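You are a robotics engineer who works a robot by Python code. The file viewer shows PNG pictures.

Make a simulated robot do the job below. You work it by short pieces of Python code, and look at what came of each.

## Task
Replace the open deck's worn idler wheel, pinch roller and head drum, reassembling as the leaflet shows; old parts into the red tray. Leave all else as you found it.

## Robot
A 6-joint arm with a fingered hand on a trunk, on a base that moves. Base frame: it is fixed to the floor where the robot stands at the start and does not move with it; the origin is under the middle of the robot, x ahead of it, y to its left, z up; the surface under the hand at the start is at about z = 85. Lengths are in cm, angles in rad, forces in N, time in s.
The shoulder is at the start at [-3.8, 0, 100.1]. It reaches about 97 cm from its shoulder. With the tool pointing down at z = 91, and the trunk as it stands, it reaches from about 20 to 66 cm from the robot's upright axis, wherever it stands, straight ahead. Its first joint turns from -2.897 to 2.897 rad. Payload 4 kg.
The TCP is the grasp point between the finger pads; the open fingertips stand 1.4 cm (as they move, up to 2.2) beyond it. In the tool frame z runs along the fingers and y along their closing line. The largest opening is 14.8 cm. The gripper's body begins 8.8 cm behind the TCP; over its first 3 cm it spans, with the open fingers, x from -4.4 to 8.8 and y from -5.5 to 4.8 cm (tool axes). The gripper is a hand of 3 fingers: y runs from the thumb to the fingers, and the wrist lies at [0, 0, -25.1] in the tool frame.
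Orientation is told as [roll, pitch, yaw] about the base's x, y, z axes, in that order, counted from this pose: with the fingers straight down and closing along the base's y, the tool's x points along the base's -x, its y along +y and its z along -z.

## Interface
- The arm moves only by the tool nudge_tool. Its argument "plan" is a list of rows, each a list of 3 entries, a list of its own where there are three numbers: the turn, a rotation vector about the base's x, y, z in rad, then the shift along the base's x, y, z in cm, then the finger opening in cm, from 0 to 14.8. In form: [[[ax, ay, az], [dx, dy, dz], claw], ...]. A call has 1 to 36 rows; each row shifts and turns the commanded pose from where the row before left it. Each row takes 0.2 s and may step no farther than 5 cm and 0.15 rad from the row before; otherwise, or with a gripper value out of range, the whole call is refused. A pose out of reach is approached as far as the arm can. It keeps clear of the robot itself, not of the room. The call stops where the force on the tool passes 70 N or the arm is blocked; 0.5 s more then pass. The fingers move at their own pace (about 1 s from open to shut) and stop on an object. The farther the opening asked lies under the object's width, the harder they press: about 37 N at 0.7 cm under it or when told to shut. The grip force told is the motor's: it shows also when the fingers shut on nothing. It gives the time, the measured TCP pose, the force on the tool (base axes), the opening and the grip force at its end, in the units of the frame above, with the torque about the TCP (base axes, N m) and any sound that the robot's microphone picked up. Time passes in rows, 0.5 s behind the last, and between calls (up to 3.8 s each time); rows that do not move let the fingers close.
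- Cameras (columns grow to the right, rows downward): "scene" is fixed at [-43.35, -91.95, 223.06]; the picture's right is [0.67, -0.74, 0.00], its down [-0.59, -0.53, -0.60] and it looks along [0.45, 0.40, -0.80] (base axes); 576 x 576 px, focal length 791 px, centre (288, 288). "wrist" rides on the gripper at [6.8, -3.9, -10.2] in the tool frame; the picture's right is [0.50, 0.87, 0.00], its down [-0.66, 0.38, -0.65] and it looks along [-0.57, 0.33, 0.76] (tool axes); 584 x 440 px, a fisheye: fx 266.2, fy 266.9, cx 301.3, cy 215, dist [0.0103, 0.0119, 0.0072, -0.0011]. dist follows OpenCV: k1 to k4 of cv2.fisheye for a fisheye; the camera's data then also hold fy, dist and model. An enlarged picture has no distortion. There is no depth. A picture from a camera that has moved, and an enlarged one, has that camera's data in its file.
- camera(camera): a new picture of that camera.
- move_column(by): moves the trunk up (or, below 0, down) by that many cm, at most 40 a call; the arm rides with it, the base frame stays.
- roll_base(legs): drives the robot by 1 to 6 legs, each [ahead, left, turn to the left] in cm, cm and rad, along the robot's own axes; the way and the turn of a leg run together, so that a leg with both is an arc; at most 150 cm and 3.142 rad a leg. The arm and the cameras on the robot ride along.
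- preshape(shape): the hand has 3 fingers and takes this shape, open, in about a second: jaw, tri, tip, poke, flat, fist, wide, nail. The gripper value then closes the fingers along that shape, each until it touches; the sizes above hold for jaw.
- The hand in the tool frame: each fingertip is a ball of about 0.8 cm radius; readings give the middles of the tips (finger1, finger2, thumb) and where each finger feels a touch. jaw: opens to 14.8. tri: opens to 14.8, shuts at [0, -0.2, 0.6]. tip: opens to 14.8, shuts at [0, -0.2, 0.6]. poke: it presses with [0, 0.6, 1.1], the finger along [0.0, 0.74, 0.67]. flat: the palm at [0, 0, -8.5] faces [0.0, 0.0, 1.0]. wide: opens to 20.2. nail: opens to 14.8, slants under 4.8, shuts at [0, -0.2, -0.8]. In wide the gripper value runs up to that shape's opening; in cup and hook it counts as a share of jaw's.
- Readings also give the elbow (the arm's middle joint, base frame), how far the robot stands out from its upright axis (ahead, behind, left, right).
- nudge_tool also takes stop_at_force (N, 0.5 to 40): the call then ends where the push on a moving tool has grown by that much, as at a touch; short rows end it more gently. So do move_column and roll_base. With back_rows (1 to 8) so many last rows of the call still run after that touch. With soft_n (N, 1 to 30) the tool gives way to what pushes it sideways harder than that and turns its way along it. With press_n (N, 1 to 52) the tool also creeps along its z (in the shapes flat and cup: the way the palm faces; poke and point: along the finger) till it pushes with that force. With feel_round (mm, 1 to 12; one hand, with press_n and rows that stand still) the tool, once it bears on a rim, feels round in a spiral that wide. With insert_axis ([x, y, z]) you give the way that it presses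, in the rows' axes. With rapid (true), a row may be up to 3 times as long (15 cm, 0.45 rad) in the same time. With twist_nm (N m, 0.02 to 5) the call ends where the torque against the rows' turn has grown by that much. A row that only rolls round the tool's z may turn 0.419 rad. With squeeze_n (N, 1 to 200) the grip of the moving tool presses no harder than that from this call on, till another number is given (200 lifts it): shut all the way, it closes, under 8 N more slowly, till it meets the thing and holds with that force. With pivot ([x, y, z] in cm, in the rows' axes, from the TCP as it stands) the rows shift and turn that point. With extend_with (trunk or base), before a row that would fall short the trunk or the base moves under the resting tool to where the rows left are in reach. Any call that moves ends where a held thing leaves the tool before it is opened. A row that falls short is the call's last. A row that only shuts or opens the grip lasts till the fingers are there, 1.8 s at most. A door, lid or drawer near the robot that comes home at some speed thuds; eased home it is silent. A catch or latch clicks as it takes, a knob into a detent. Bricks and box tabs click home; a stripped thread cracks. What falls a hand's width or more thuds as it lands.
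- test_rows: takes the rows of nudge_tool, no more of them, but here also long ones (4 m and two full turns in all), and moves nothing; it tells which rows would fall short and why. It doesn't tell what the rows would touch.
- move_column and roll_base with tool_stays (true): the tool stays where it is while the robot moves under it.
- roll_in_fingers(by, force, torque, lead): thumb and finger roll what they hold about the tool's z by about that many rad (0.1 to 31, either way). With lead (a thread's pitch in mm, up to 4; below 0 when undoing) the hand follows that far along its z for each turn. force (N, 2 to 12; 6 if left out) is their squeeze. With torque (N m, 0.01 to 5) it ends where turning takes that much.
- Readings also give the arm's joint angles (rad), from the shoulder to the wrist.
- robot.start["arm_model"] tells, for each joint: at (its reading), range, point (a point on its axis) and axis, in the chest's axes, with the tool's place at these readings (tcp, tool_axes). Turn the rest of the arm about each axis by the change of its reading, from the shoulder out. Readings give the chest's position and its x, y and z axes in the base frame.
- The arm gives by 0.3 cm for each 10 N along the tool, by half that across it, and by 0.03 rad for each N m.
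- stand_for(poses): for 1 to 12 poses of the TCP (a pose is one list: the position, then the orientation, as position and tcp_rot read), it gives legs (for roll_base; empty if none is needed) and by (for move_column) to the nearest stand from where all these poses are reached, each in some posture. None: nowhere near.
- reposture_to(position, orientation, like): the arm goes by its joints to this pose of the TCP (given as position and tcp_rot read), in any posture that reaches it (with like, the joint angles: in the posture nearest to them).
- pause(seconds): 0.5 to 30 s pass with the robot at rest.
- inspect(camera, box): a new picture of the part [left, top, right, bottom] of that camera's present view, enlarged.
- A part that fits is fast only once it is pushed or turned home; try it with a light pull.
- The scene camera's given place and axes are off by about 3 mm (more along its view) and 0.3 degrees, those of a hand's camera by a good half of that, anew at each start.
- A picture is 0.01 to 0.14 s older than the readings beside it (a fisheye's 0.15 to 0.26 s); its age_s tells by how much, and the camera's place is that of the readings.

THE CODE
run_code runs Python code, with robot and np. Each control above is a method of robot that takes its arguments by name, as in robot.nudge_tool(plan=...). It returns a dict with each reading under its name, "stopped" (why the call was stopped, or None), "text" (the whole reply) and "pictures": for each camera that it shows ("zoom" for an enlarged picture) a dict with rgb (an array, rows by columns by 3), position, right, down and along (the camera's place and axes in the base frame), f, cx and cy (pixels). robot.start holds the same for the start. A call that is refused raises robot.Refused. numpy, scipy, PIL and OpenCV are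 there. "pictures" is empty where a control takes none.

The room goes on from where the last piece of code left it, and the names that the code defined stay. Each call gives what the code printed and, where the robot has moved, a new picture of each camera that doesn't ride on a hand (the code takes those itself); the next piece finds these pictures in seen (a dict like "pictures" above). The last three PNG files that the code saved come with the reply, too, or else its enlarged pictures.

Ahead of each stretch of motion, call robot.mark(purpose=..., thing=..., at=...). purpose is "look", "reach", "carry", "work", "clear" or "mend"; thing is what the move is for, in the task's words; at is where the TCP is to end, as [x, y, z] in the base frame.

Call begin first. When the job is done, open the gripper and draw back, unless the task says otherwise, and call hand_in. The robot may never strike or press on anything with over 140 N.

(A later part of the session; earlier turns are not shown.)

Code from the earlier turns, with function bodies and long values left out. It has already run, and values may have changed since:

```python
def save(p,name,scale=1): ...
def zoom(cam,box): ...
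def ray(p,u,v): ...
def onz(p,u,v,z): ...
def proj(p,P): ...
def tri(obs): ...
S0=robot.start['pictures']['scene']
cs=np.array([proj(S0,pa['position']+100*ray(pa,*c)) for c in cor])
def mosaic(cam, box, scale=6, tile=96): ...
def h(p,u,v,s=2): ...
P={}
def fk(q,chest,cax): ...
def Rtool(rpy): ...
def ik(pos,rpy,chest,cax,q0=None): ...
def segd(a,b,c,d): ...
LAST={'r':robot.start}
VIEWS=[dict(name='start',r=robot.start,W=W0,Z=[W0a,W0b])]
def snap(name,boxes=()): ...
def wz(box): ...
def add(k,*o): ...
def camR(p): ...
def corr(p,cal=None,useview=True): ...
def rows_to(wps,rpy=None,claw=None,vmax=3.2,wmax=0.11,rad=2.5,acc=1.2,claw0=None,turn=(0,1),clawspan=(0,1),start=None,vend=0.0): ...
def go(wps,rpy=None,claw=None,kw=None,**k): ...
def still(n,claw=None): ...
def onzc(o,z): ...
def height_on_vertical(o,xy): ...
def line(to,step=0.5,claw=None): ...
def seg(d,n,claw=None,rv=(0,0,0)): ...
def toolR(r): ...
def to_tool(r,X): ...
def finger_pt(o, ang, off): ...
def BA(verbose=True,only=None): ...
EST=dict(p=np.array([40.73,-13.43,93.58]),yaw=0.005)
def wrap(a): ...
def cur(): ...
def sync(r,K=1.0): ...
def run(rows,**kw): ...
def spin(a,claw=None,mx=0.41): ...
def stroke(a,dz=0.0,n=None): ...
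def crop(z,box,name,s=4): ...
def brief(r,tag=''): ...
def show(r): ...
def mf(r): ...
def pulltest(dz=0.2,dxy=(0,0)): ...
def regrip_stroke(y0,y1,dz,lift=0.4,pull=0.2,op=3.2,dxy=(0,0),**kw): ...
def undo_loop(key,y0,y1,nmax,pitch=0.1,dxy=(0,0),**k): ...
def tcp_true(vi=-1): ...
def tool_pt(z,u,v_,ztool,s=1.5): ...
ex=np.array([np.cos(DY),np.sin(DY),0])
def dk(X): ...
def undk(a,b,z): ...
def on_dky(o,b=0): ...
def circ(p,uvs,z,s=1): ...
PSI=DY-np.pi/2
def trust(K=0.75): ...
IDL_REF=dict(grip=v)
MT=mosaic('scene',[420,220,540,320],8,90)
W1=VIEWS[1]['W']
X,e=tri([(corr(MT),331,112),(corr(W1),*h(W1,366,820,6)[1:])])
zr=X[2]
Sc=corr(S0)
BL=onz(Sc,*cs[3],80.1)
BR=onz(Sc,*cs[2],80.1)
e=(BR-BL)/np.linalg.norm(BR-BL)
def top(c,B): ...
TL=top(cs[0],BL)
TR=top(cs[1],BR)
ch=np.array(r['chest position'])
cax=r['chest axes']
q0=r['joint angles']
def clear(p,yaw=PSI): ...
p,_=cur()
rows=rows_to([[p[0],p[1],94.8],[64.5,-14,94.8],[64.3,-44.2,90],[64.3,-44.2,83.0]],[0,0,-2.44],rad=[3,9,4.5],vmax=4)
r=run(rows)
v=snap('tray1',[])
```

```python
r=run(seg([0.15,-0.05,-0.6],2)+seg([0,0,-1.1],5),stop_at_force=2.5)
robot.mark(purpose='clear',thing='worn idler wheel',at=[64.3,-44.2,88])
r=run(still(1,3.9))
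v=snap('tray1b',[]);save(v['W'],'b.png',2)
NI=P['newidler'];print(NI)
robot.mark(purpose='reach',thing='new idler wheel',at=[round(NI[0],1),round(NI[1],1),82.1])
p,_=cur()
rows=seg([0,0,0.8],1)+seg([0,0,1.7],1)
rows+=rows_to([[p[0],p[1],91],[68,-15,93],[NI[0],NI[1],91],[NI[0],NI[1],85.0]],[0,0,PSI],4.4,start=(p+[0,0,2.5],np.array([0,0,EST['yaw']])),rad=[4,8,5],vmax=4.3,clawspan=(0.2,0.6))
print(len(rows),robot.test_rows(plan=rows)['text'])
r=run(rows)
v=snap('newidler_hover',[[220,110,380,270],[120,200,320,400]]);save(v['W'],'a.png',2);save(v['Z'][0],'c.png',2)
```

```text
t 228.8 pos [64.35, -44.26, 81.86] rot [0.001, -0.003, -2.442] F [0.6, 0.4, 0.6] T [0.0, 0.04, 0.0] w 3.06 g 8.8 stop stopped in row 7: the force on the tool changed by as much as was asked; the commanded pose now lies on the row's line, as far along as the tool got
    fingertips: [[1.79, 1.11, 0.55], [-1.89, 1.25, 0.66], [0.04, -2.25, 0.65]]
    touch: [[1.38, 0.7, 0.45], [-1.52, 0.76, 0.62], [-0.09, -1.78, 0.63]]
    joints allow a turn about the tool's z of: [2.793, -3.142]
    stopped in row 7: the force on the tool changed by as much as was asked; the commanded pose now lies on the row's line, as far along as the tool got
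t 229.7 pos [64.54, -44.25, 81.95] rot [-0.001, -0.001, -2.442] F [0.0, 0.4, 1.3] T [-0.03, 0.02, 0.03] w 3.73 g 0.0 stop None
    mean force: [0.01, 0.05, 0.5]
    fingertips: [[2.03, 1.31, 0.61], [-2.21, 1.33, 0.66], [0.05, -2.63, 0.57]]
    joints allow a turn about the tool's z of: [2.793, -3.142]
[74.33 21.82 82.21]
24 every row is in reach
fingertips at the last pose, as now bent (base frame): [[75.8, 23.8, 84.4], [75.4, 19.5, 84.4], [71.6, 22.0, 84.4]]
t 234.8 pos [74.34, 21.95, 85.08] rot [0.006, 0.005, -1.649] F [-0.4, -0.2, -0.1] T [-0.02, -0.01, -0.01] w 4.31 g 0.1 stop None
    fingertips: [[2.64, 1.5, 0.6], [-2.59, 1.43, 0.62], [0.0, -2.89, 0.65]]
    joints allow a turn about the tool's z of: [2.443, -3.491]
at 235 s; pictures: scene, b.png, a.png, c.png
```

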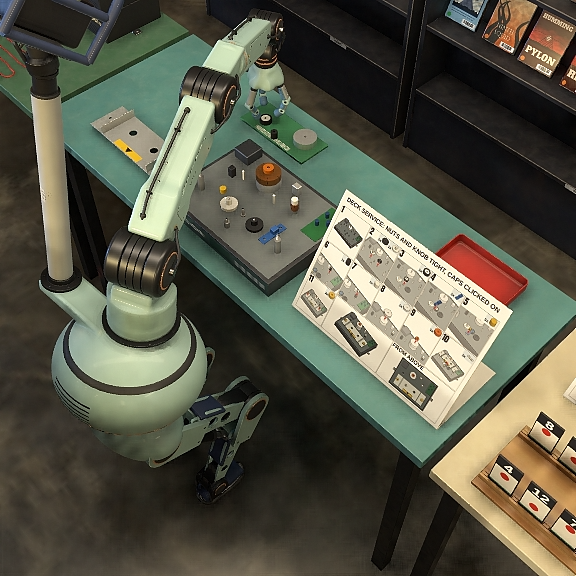

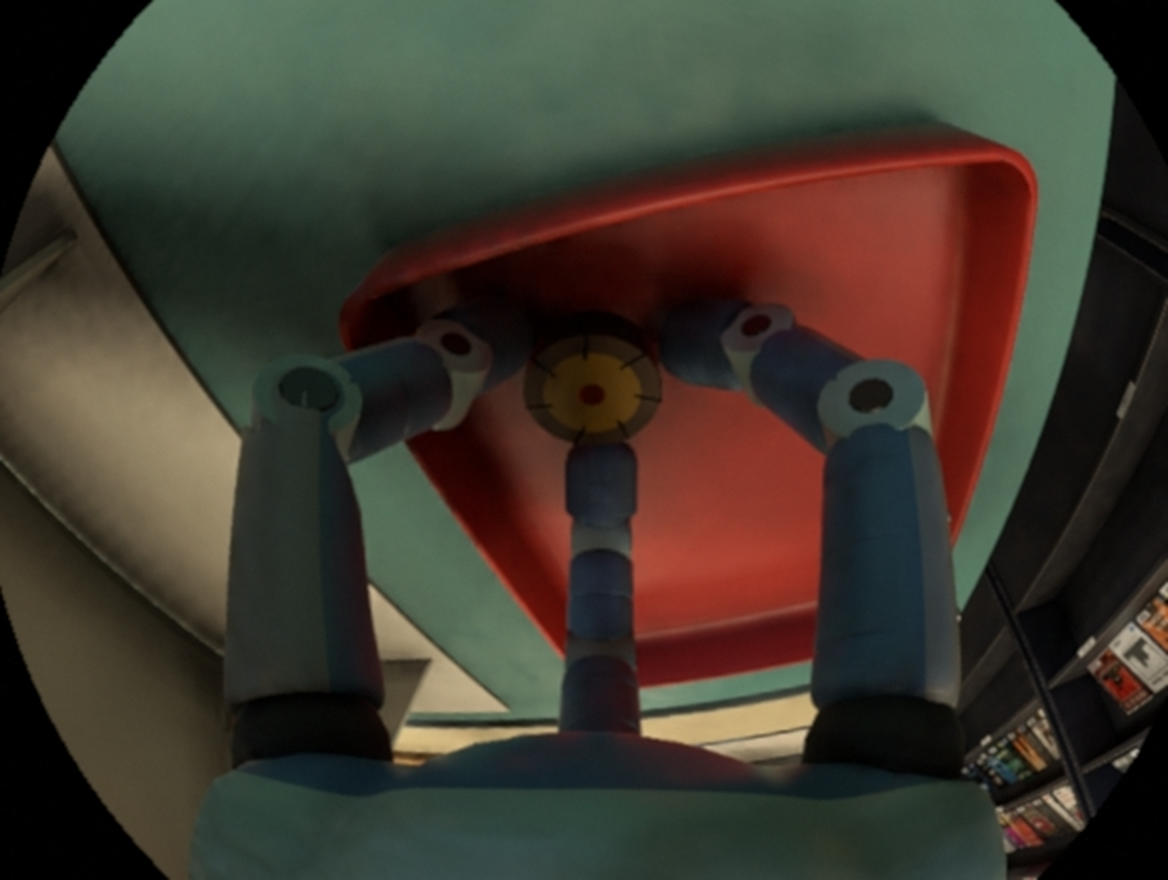

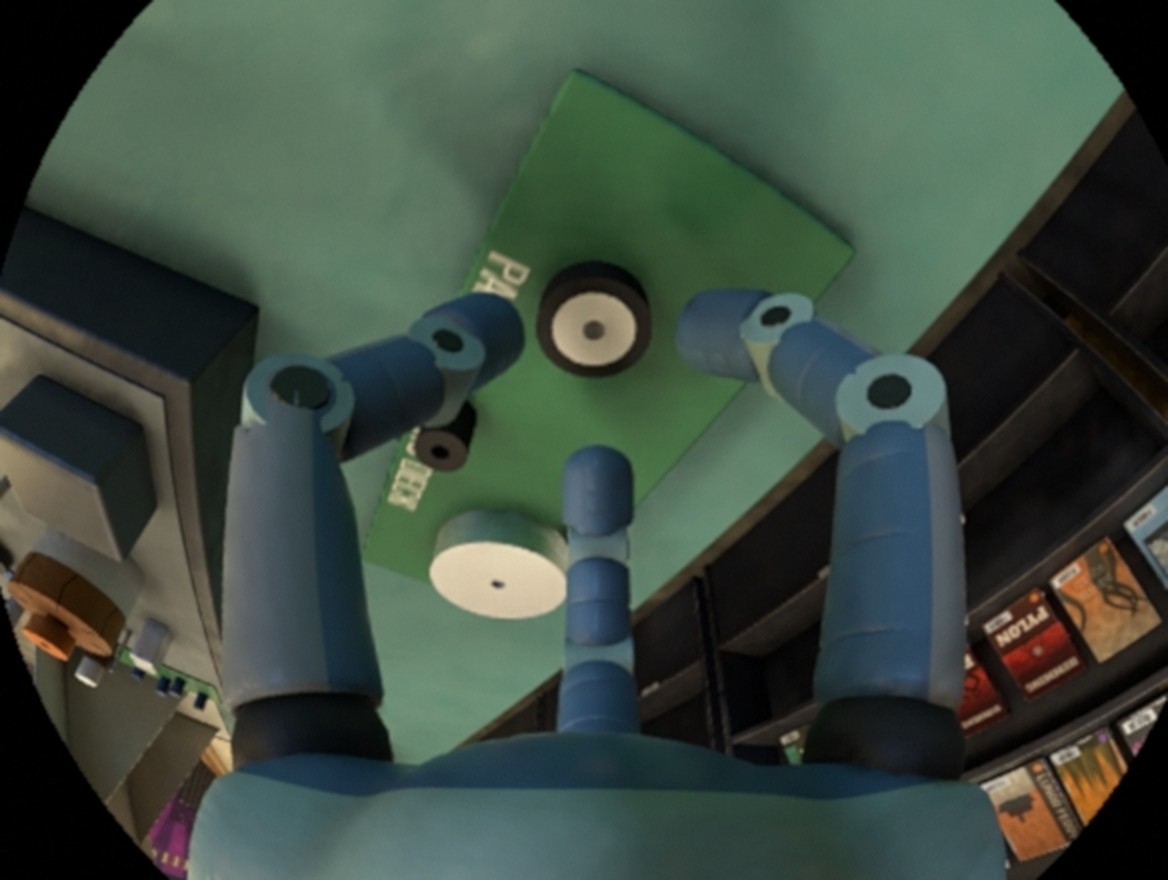

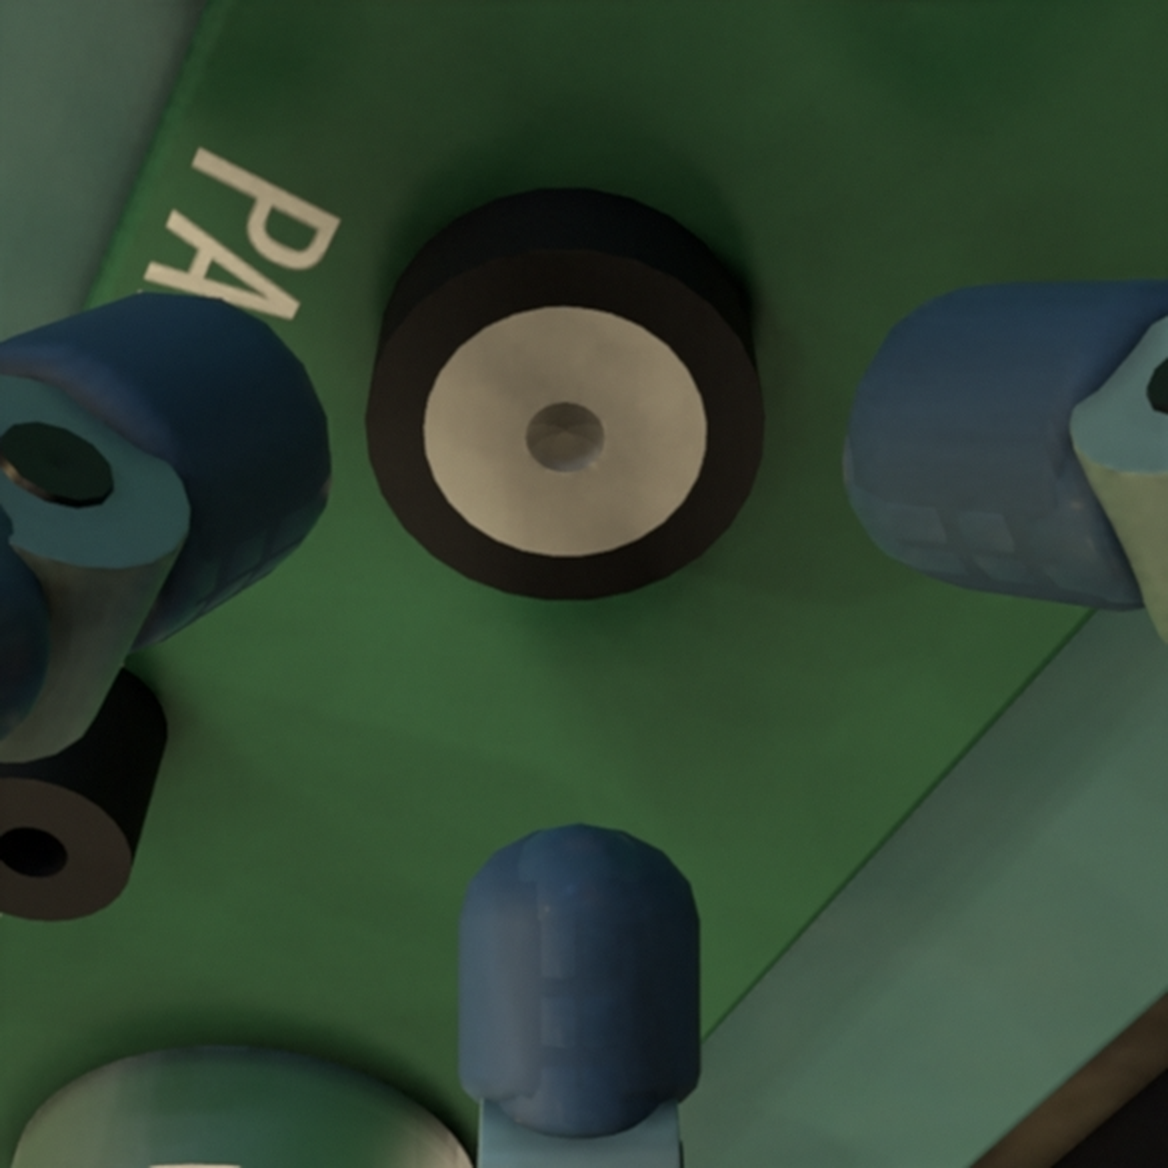

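```python
Za=v['Z'][0];W=v['W']
add('newidler',h(Za,565,437));add('newroller',h(Za,31,852));add('newdrum',h(W,498,584));add('matFL',h(W,577,72));add('matBL',h(W,855,252));add('capW',h(W,86,680))
BA(only=['newidler','newroller','newdrum','matFL','matBL'])
print(tcp_true(),EST);trust()
T=P['newidler'];print('diam',circ(Za,[(365,420),(765,420),(565,249),(565,600)],T[2],2),height_on_vertical(h(Za,565,187),onzc(h(Za,565,249),T[2])))
p,_=cur()
rows=seg([T[0]-p[0],T[1]-p[1],T[2]+1.1-p[2]],3)+seg([0,0,-0.92],3)
r=run(rows,stop_at_force=3)
z=zoom('wrist',[220,110,380,270]);save(z,'a.png',2)
```

```text
newdrum [75.49  8.88 82.68] sd [0.09 0.08 0.12] res [0.03 0.08 0.01 0.21 0.03]
newidler [74.32 21.91 82.11] sd [0.08 0.07 0.11] res [0.   0.07 0.02 0.05 0.16 0.19 0.01]
newroller [71.32 16.05 82.91] sd [0.07 0.07 0.11] res [0.01 0.02 0.01 0.24 0.01 0.02 0.01]
matBL [80.78 27.45 80.7 ] sd [0.11 0.09 0.12] res [0.01 0.16 0.03 0.05]
matFL [70.91 28.2  80.7 ] sd [0.08 0.08 0.12] res [0.02 0.   0.07 0.09 0.01]
s [ 0.1  -0.27 -0.47] [-1.04  1.26 -4.5 ] w [ 0.09 -0.07 -0.07] [-1.42  1.82  0.75] sd [0.03 0.07 0.08] [1.14 1.29 1.37] cost 93.9
12 plate_hover [0.03 0.01 0.04] [ 0.66  0.71 -0.81]
15 plate_settle [ 0.07  0.01 -0.07] [-0.23  0.35 -0.35]
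19 capY_hover [-0.03  0.07  0.07] [ 0.11 -2.16  2.55]
23 arm_hover [ 0.08 -0.03  0.02] [ 0.48 -2.69 -3.13]
24 arm_grip [0.04 0.02 0.  ] [-0.39  0.09  1.41]
25 arm_lift [-0.07  0.   -0.03] [ 0.07  0.59 -0.1 ]
27 idler_hover [-0.01 -0.08  0.14] [-2.11  1.19 -1.22]
32 newidler_hover [ 0.06 -0.01  0.21] [-0.83 -0.97 -4.07]
[74.38 21.91 85.3 ] {'p': array([74.34, 21.87, 85.03]), 'yaw': np.float64(-1.6508427913400818)}
diam (array([74.31, 21.92, 82.11]), np.float64(3.394848389611305)) [73.6  23.46 80.91]
t 237.0 pos [74.35, 21.94, 82.19] rot [0.006, 0.005, -1.649] F [0.4, -0.5, 1.2] T [-0.03, 0.01, 0.0] w 4.36 g 0.0 stop stopped in row 6: the force on the tool changed by as much as was asked; the commanded pose now lies on the row's line, as far along as the tool got
    fingertips: [[2.64, 1.5, 0.6], [-2.65, 1.55, 0.64], [0.0, -2.89, 0.65]]
    touch: [-, -, [-0.42, -3.09, 1.53]]
    joints allow a turn about the tool's z of: [2.443, -3.491]
    stopped in row 6: the force on the tool changed by as much as was asked; the commanded pose now lies on the row's line, as far along as the tool got
at 237 s; pictures: scene, a.png
```

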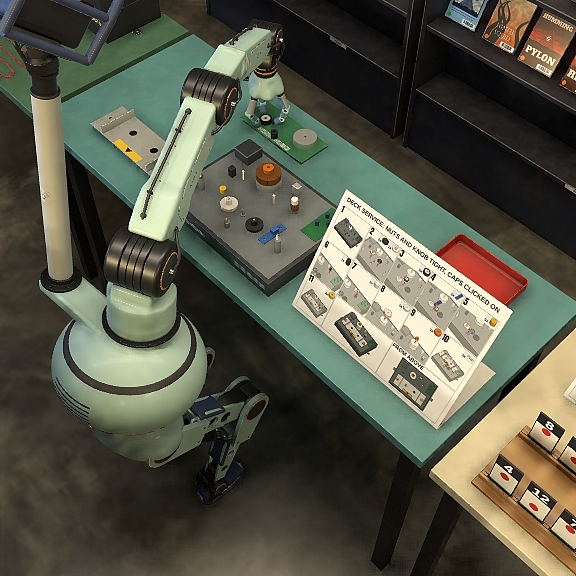

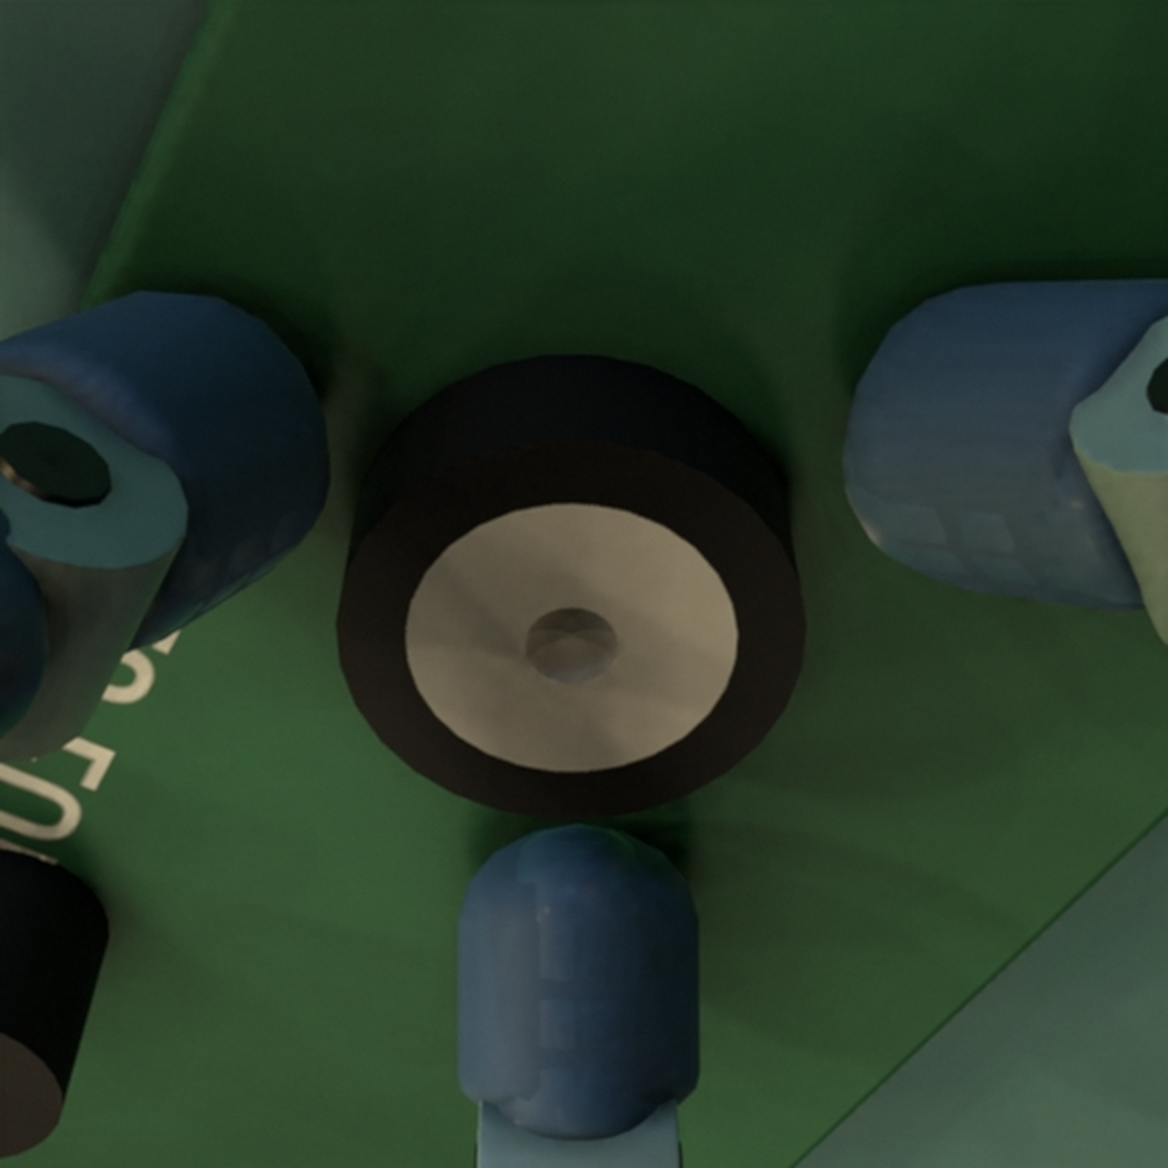

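```python
r=run(seg([0,0,0.05],1,3.7)+still(3,0),squeeze_n=10)
v=snap('newidler_grip',[[220,110,380,270]]);save(v['Z'][0],'a.png',2)
T=P['idlerpin']
robot.mark(purpose='carry',thing='new idler wheel, onto its pin',at=[round(T[0],2),round(T[1],2),86.9])
p,_=cur()
rows=seg([0,0,0.6],1,0)
rows+=rows_to([[p[0],p[1],94.5],[T[0]+2,T[1]+1.5,94.5],[T[0],T[1],92],[T[0],T[1],89.6]],[0,0,PSI],start=(p+[0,0,0.6],np.array([0,0,EST['yaw']])),rad=[6,2,1.5],vmax=4)
r=run(rows+still(1))
v=snap('newidler_over',[[220,110,380,270],[360,0,560,200]]);save(v['W'],'b.png',2);save(v['Z'][0],'c.png',2)
```

```text
t 238.1 pos [74.36, 21.88, 82.45] rot [0.005, 0.007, -1.651] F [0.4, 0.7, 0.2] T [-0.02, 0.0, -0.01] w 3.52 g 10.3 stop None
    mean force: [-0.12, -0.61, -0.14]
    fingertips: [[1.84, 1.08, 0.36], [-1.88, 1.17, 0.38], [0.02, -2.29, 0.5]]
    touch: [[1.5, 0.82, 0.37], [-1.35, 0.72, 0.35], [0.02, -1.73, 0.48]]
    joints allow a turn about the tool's z of: [2.443, -3.491]
t 239.7 pos [73.81, 21.71, 90.78] rot [0.006, 0.006, -1.651] F [-0.6, 0.3, -0.1] T [-0.01, 0.05, -0.03] w 1.59 g 0.1 stop stopped in row 6: the held thing left the tool; the commanded pose is now the measured one
    fingertips: [[1.41, 0.79, 0.57], [-1.44, 0.77, 0.52], [0.03, -1.61, 0.58]]
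    joints allow a turn about the tool's z of: [2.443, -3.491]
    stopped in row 6: the held thing left the tool; the commanded pose is now the measured one
at 240 s; pictures: scene, a.png, b.png, c.png
```

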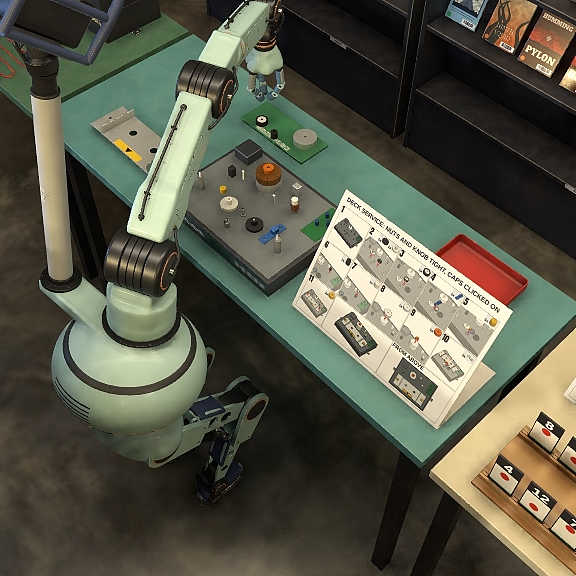

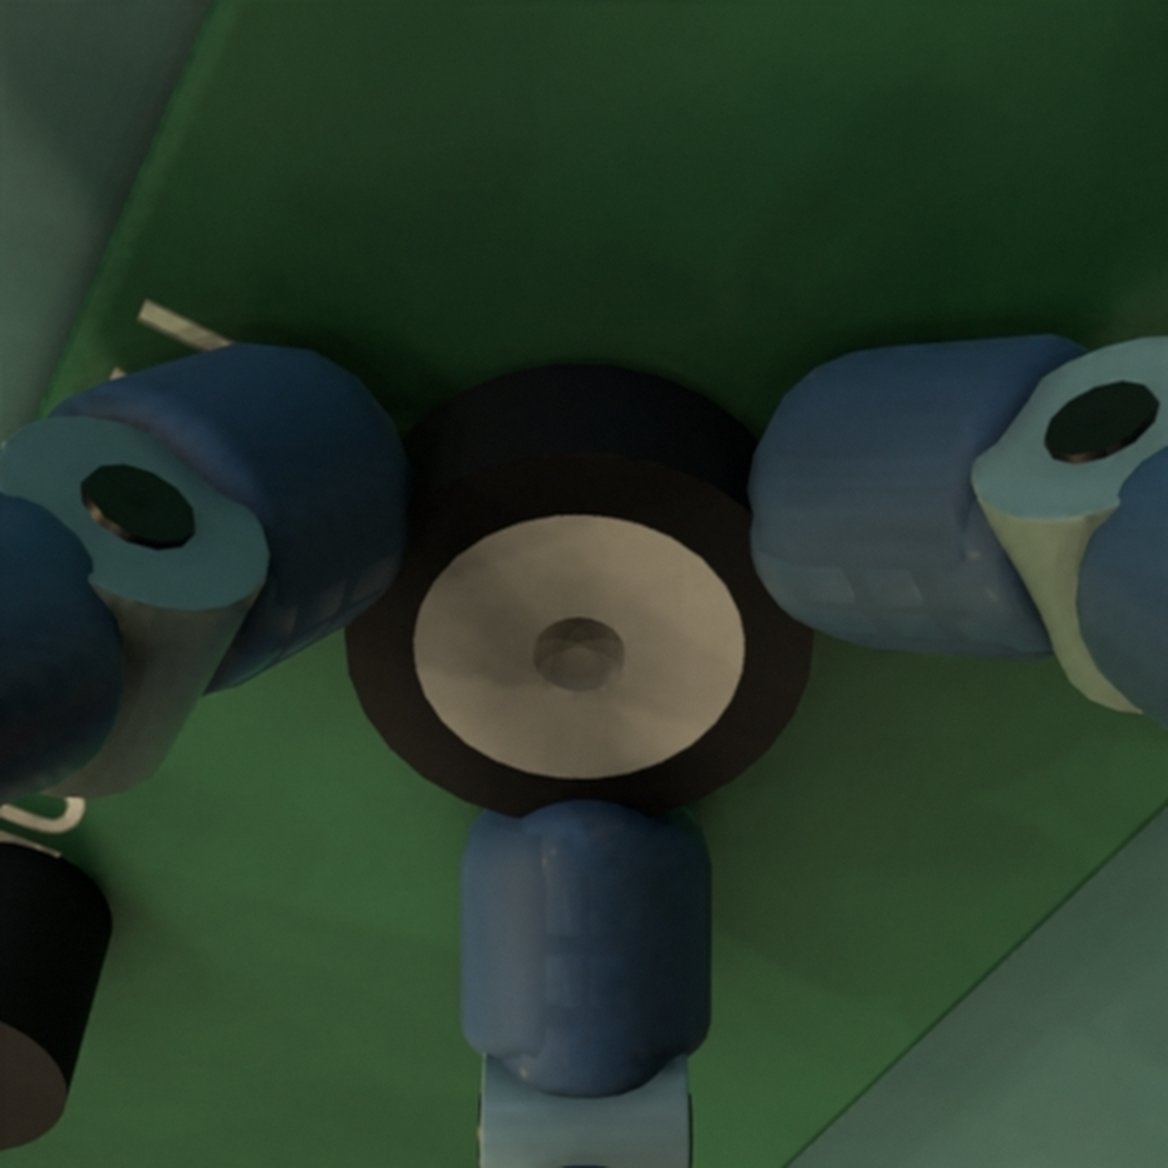

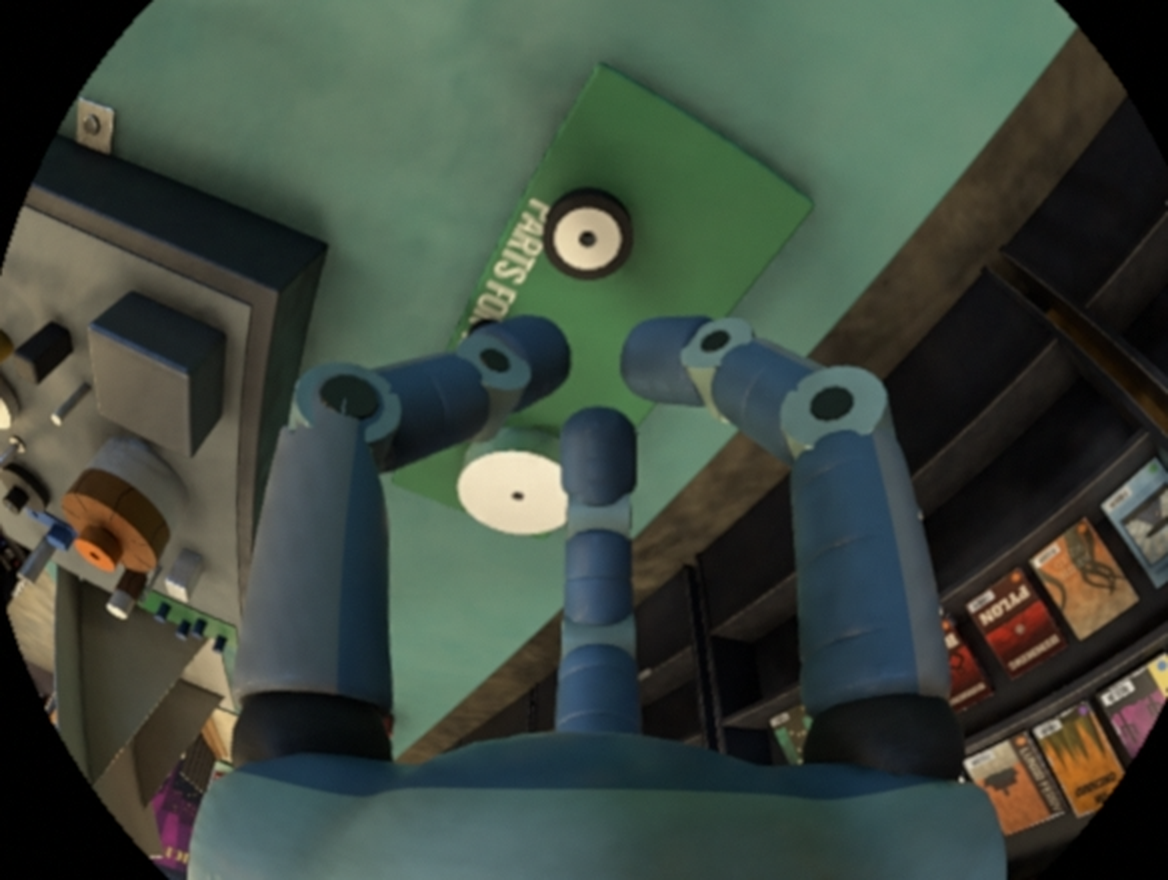

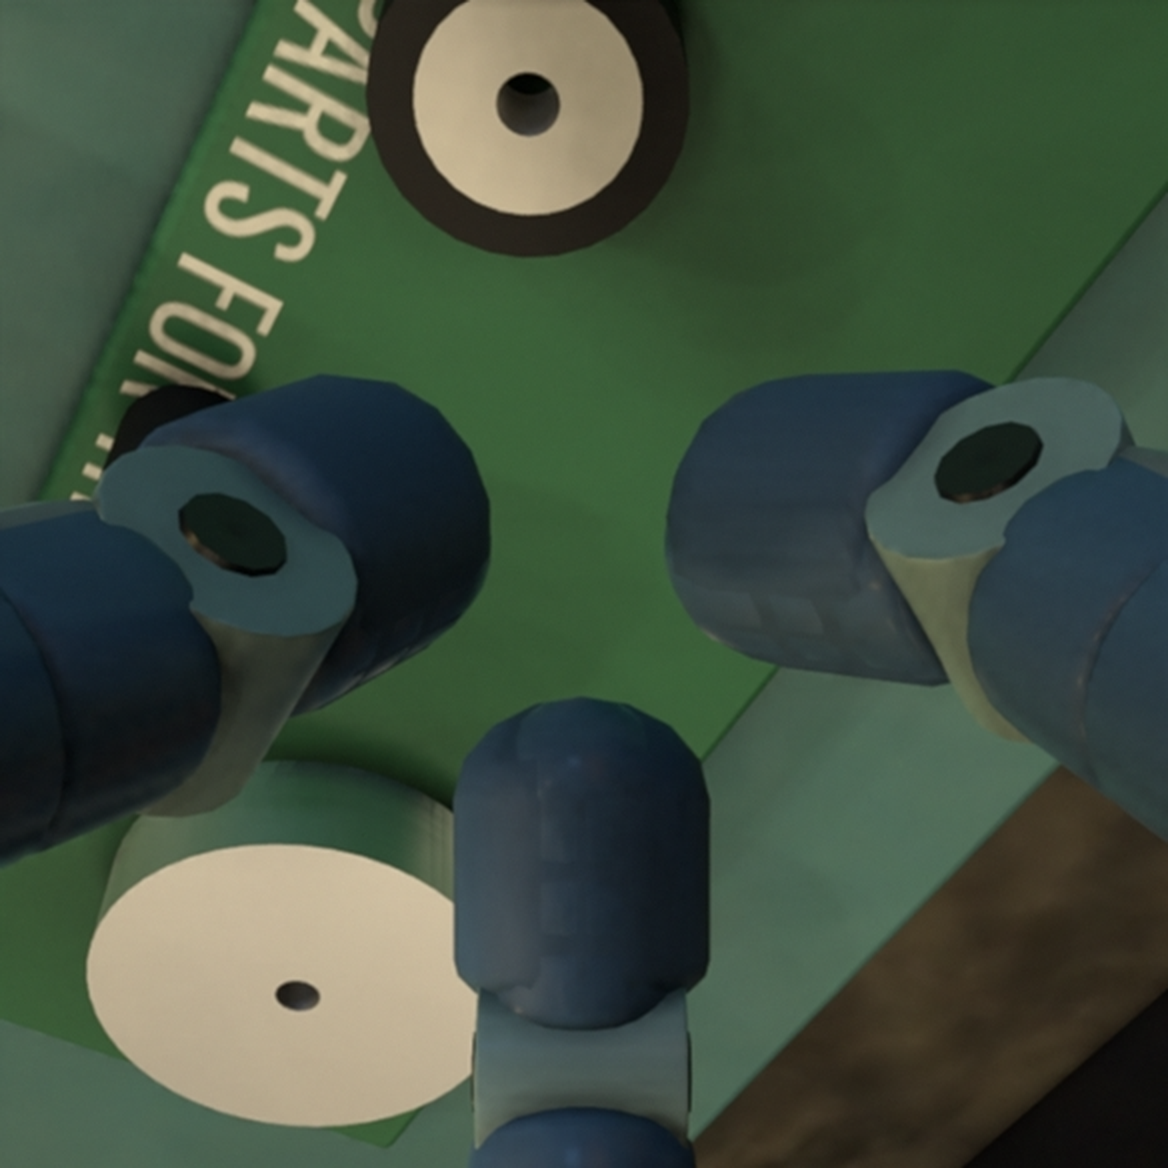

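```python
Za=v['Z'][0];W=v['W']
add('newdrum',h(Za,297,996));add('matFL',h(W,599,65));add('matBL',h(W,813,204));add('knob',h(W,95,555));add('pinL',h(W,57,419));add('capW',h(W,117,611))
M13=mosaic('scene',[230,85,320,175],10,90);save(M13,'c.png')
BA(only=['newdrum']);trust()
T=onzc(h(Za,528,104),82.08);print(T,tcp_true(),EST)
print(proj(corr(M13),T))
robot.mark(purpose='mend',thing='new idler wheel: grip again, lower',at=[round(T[0],1),round(T[1],1),82.15])
r=go([[T[0],T[1],86],[T[0],T[1],83.2]],[0,0,PSI],4.2,vmax=2.5,clawspan=(0,0.4))
v=snap('newidler_hover2',[[220,110,380,270]]);save(v['Z'][0],'a.png',2)
```

```text
newdrum [75.34  8.79 82.78] sd [0.06 0.06 0.11] res [0.01 0.07 0.01 0.23 0.11 0.03]
s [ 0.1  -0.29 -0.26] [-1.09  1.18 -4.22] w [ 0.09 -0.07 -0.05] [-1.54  1.82  0.9 ] sd [0.03 0.07 0.08] [1.13 1.22 1.29] cost 97.7
15 plate_settle [ 0.07  0.01 -0.06] [-0.24  0.3  -0.39]
19 capY_hover [-0.03  0.07  0.07] [ 0.01 -2.25  2.08]
23 arm_hover [ 0.07 -0.03  0.02] [ 0.36 -2.79 -3.49]
24 arm_grip [0.04 0.01 0.01] [-0.43  0.09  1.32]
25 arm_lift [-0.08 -0.   -0.03] [ 0.01  0.6  -0.13]
27 idler_hover [-0.02 -0.09  0.14] [-2.22  1.13 -1.55]
32 newidler_hover [ 0.01 -0.05  0.27] [-1.16 -0.87 -6.37]
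34 newidler_over [0.08 0.07 0.  ] [ 0.41 -0.29  1.84]
[73.07 22.18 82.08] [73.91 21.79 90.78] {'p': array([73.88, 21.77, 90.78]), 'yaw': np.float64(-1.6509999999999998)}
[317.59 348.05]
t 241.8 pos [72.87, 22.07, 83.04] rot [0.006, 0.006, -1.651] F [1.1, 0.9, 0.3] T [0.02, 0.01, -0.02] w 4.1 g 0.1 stop None
    fingertips: [[2.54, 1.49, 0.56], [-2.55, 1.5, 0.57], [0.08, -2.9, 0.59]]
    joints allow a turn about the tool's z of: [2.443, -3.491]
at 242 s; pictures: scene, c.png, a.png
```

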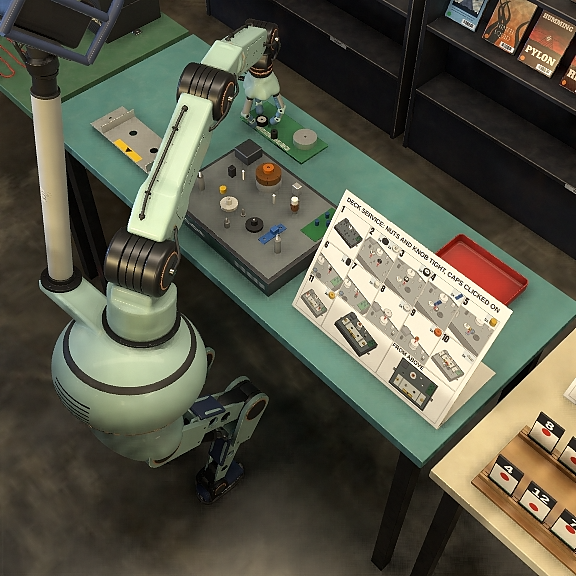

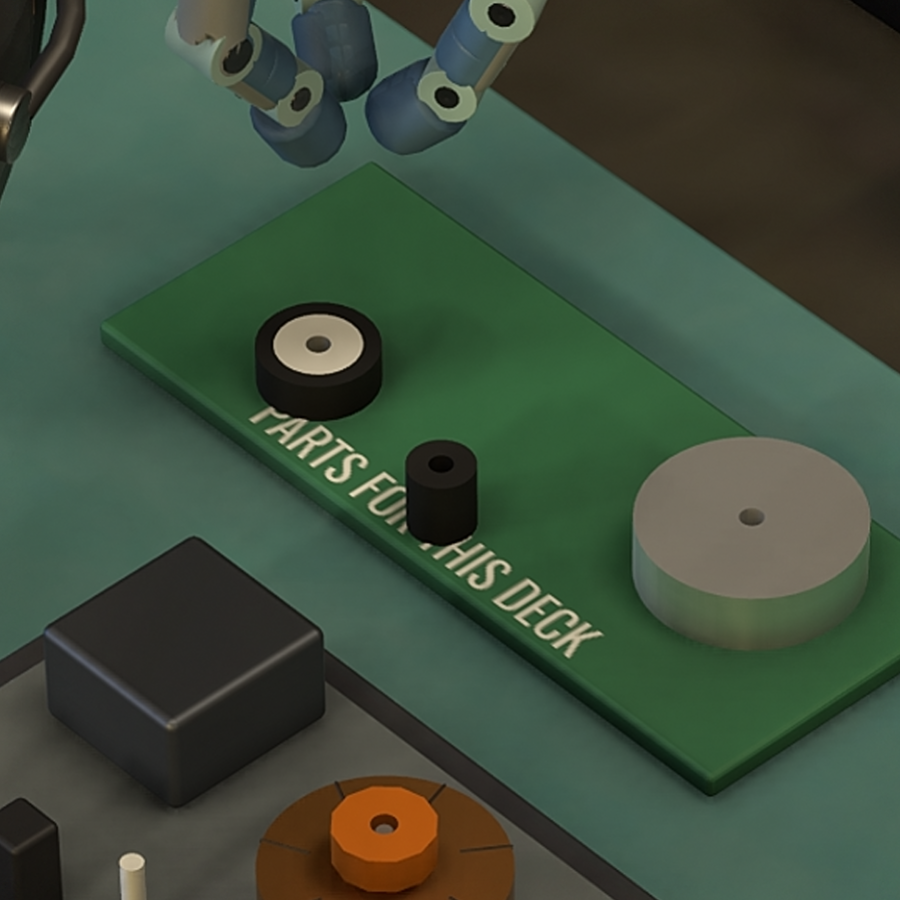

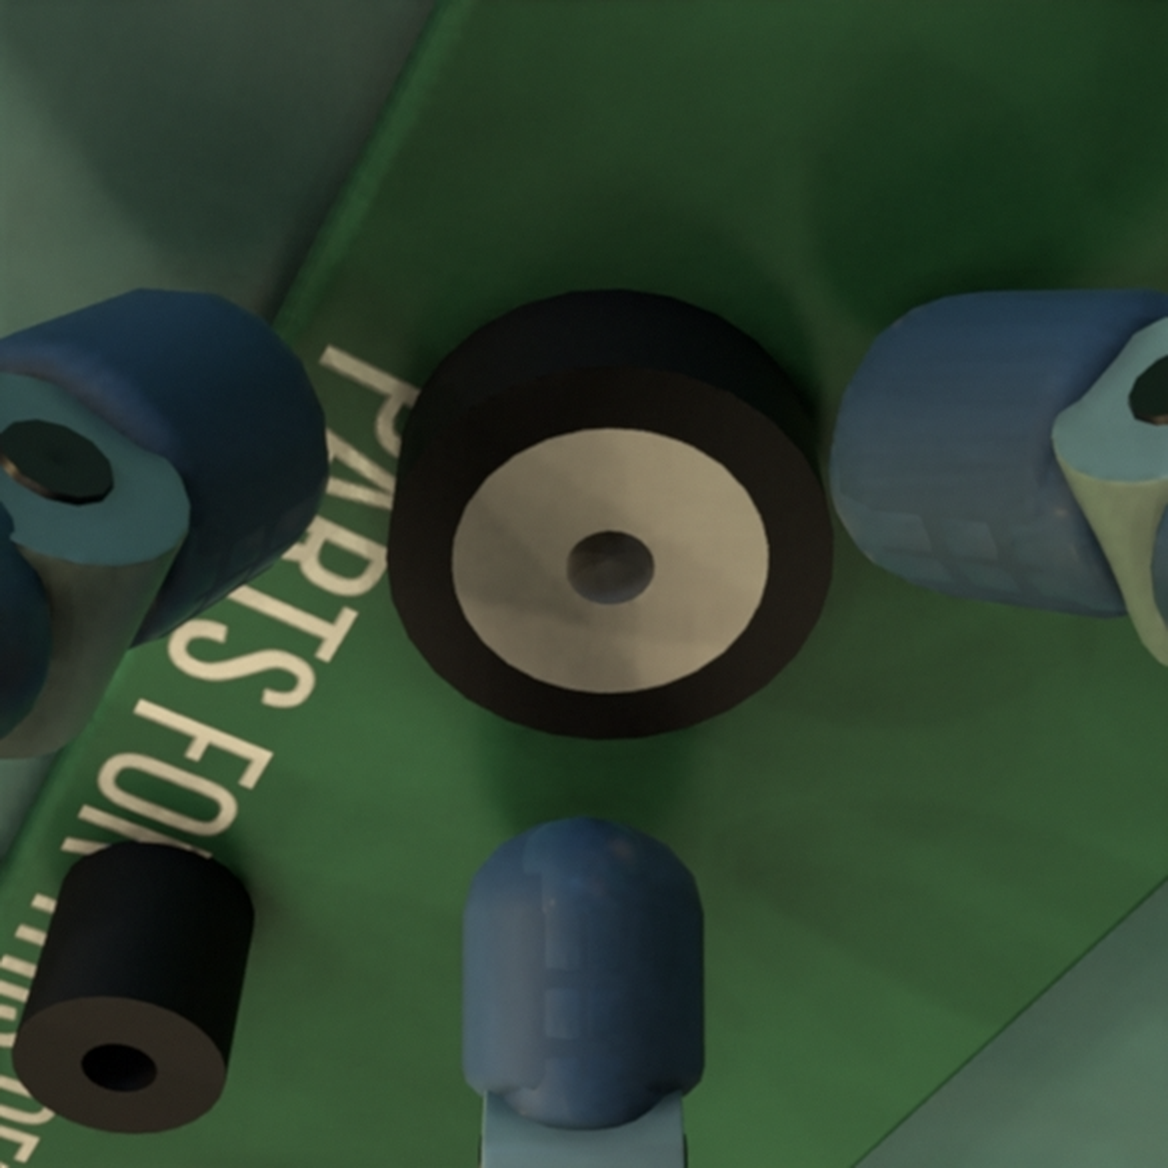

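```python
def circ_tool(z,uvs,diam,s=2,r=None):
    """centre (tool frame) of a level circle of known diameter"""
    from scipy.optimize import brentq
    def f(zt):
        X=np.array([tool_pt(z,u,v_,zt,s) for u,v_ in uvs]);A=np.c_[2*X[:,:2],np.ones(len(X))];b=(X[:,:2]**2).sum(1);s_=np.linalg.lstsq(A,b,rcond=None)[0]
        return np.r_[s_[:2],zt],2*np.sqrt(s_[2]+s_[:2]@s_[:2])
    zt=brentq(lambda t:f(t)[1]-diam,-4,15);return f(zt)[0]
def tool_pt(z,u,v_,ztool,s=1.5):
    r=VIEWS[z['view']]['r'] if z.get('view',-1)>=0 else LAST['r']
    z=dict(z);z['view']=-1
    q=corr(z,useview=False);R=toolR(r);c=R.T@(q['position']-np.array(r['position']));d=R.T@ray(q,(u+.5)/s-.5,(v_+.5)/s-.5)
    return c+d*(ztool-c[2])/d[2]
print('hub d',circ(VIEWS[32]['Z'][0],[(424,429),(707,431),(565,306),(565,556)],P['newidler'][2],2))
print('old grip',circ_tool(IDL_REF['grip']['Z'][0],[(401,655),(731,655),(566,525),(566,788)],2.4))
print('new grip',circ_tool(VIEWS[33]['Z'][0],[(414,645),(745,645),(579,514),(579,779)],2.4))
c=circ_tool(v['Z'][0],[(452,558),(769,558),(610,428),(610,693)],2.4);print('now',c)
c=tool_pt(v['Z'][0],610,567,c[2],2)
d=toolR(LAST['r'])@np.r_[c[:2]-[0.0,0.0],0];print(d)
r=run(seg([d[0],d[1],-0.3],1)+seg([0,0,-1.0],5),stop_at_force=4)
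r=run(still(1,3.8)+still(4,0),squeeze_n=5)
v=snap('newidler_grip2',[[220,110,380,270]]);save(v['Z'][0],'a.png',2)
```

```text
hub d (array([74.26, 21.86, 82.14]), np.float64(2.4180785898817727))
old grip [-0.14 -0.15  0.09]
new grip [-0.04  0.04  0.07]
now [0.29 0.29 0.99]
[0.31 0.27 0.  ]
t 243.7 pos [73.32, 22.15, 82.47] rot [0.008, 0.006, -1.651] F [-0.2, 0.1, 1.4] T [-0.01, -0.01, 0.0] w 4.13 g 0.1 stop stopped in row 6: the force on the tool changed by as much as was asked; the commanded pose now lies on the row's line, as far along as the tool got
    fingertips: [[2.54, 1.49, 0.56], [-2.55, 1.5, 0.57], [0.08, -2.9, 0.59]]
    touch: [-, [-2.78, 1.04, 1.54], -]
    joints allow a turn about the tool's z of: [2.443, -3.491]
    stopped in row 6: the force on the tool changed by as much as was asked; the commanded pose now lies on the row's line, as far along as the tool got
t 245.2 pos [73.31, 22.15, 82.45] rot [0.008, 0.008, -1.651] F [-0.6, 0.6, 0.3] T [0.04, 0.03, -0.03] w 3.47 g 4.9 stop None
    mean force: [-0.27, 0.07, 0.02]
    fingertips: [[1.93, 1.13, 0.4], [-1.96, 1.05, 0.52], [0.04, -2.48, 0.54]]
    touch: [[1.35, 0.77, 0.46], [-1.38, 0.84, 0.56], [-0.03, -1.75, 0.53]]
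    joints allow a turn about the tool's z of: [2.443, -3.491]
at 245 s; pictures: scene, a.png
```

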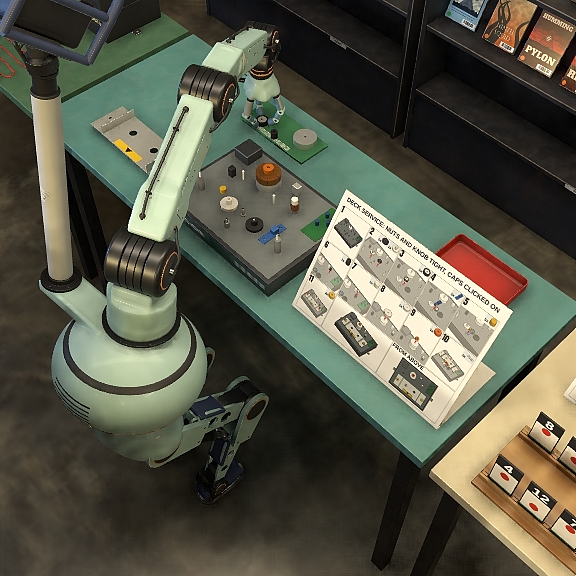

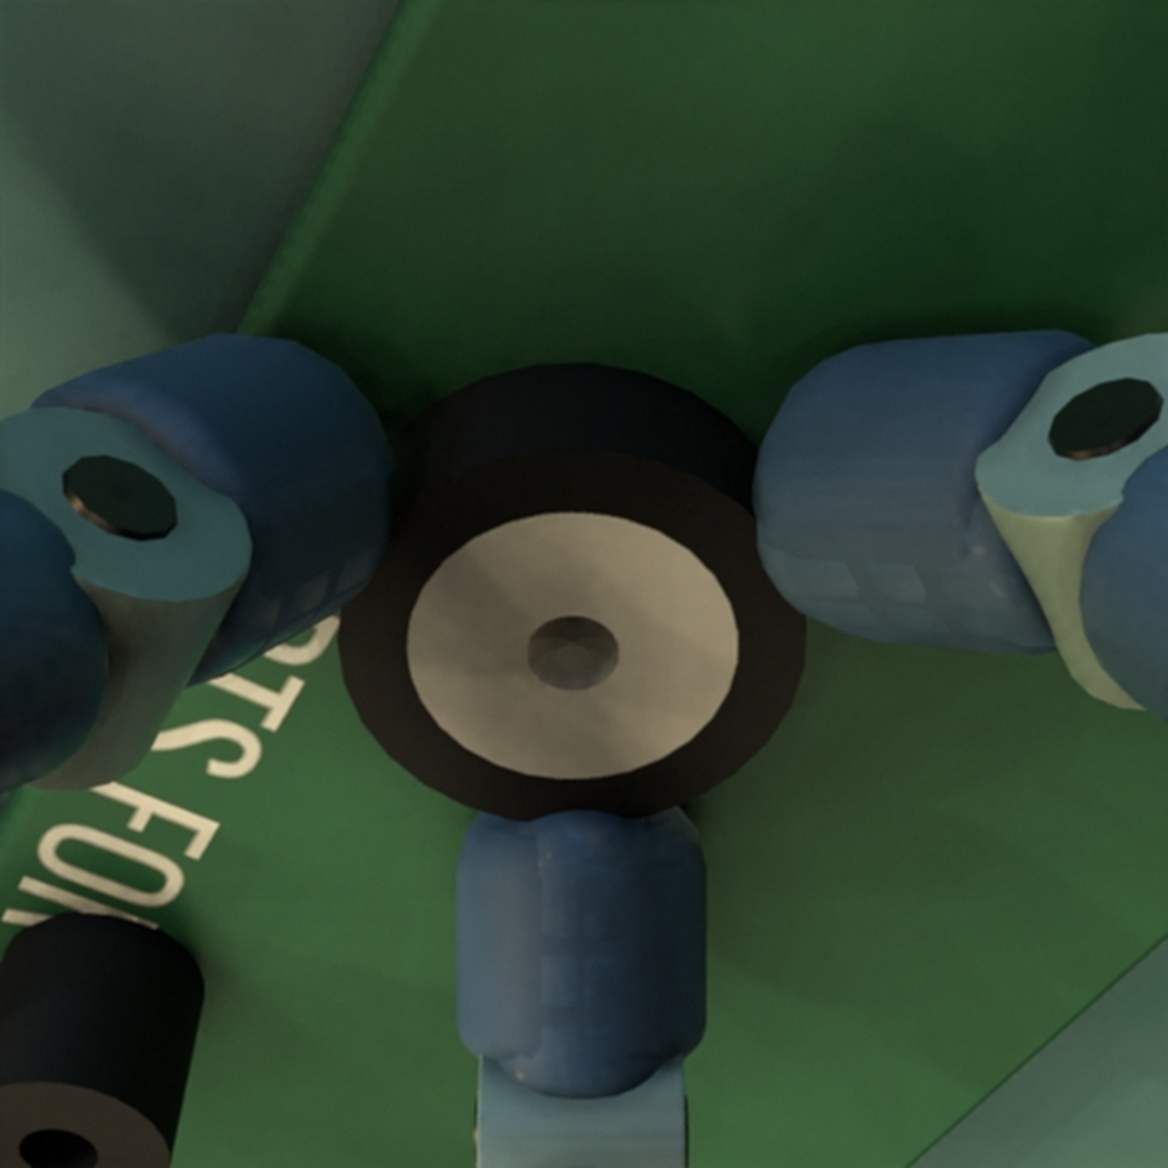

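```python
r=run(still(1,3.9)+seg([0,0,-0.27],2,3.9)+still(2,3.9))
r=run(still(5,0),squeeze_n=7)
v=snap('newidler_grip3',[[220,110,380,270]]);save(v['Z'][0],'a.png',2)
robot.mark(purpose='carry',thing='new idler wheel, onto its pin',at=[43.25,-0.13,86.9])
r=run(seg([0,0,0.9],3,0)+still(2,0))
v=snap('newidler_lift',[[220,110,380,270]]);save(v['Z'][0],'b.png',2)
```

```text
t 246.4 pos [73.31, 22.18, 82.23] rot [0.006, 0.008, -1.651] F [0.3, 0.2, 3.2] T [0.01, 0.07, 0.0] w 3.98 g 0.0 stop None
    mean force: [-0.31, 0.02, 3.44]
    fingertips: [[2.16, 1.24, 0.54], [-2.11, 1.15, 0.54], [0.07, -2.51, 0.5]]
    touch: [-, -, [-0.22, -2.65, 1.36]]
    joints allow a turn about the tool's z of: [2.443, -3.491]
t 247.8 pos [73.27, 22.18, 82.28] rot [0.004, 0.008, -1.652] F [-2.4, -0.2, 4.4] T [0.01, 0.09, 0.01] w 3.15 g 7.3 stop None
    mean force: [-1.09, -0.1, 5.13]
    fingertips: [[1.93, 1.1, 0.5], [-1.9, 1.05, 0.51], [0.01, -2.34, 0.53]]
    touch: [[1.51, 0.86, 0.69], [-1.36, 0.8, 0.51], [-0.06, -2.01, 0.89]]
    joints allow a turn about the tool's z of: [2.443, -3.491]
t 248.9 pos [73.28, 22.28, 82.95] rot [0.009, 0.008, -1.65] F [0.1, 0.0, -0.1] T [-0.01, 0.01, -0.01] w 3.16 g 6.9 stop None
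    mean force: [0.04, -0.37, -0.6]
    fingertips: [[1.93, 1.1, 0.5], [-1.9, 1.05, 0.51], [0.01, -2.34, 0.53]]
    touch: [[1.4, 0.76, 0.53], [-1.35, 0.8, 0.49], [-0.03, -1.7, 0.52]]
    joints allow a turn about the tool's z of: [2.443, -3.491]
at 249 s; pictures: scene, a.png, b.png
```

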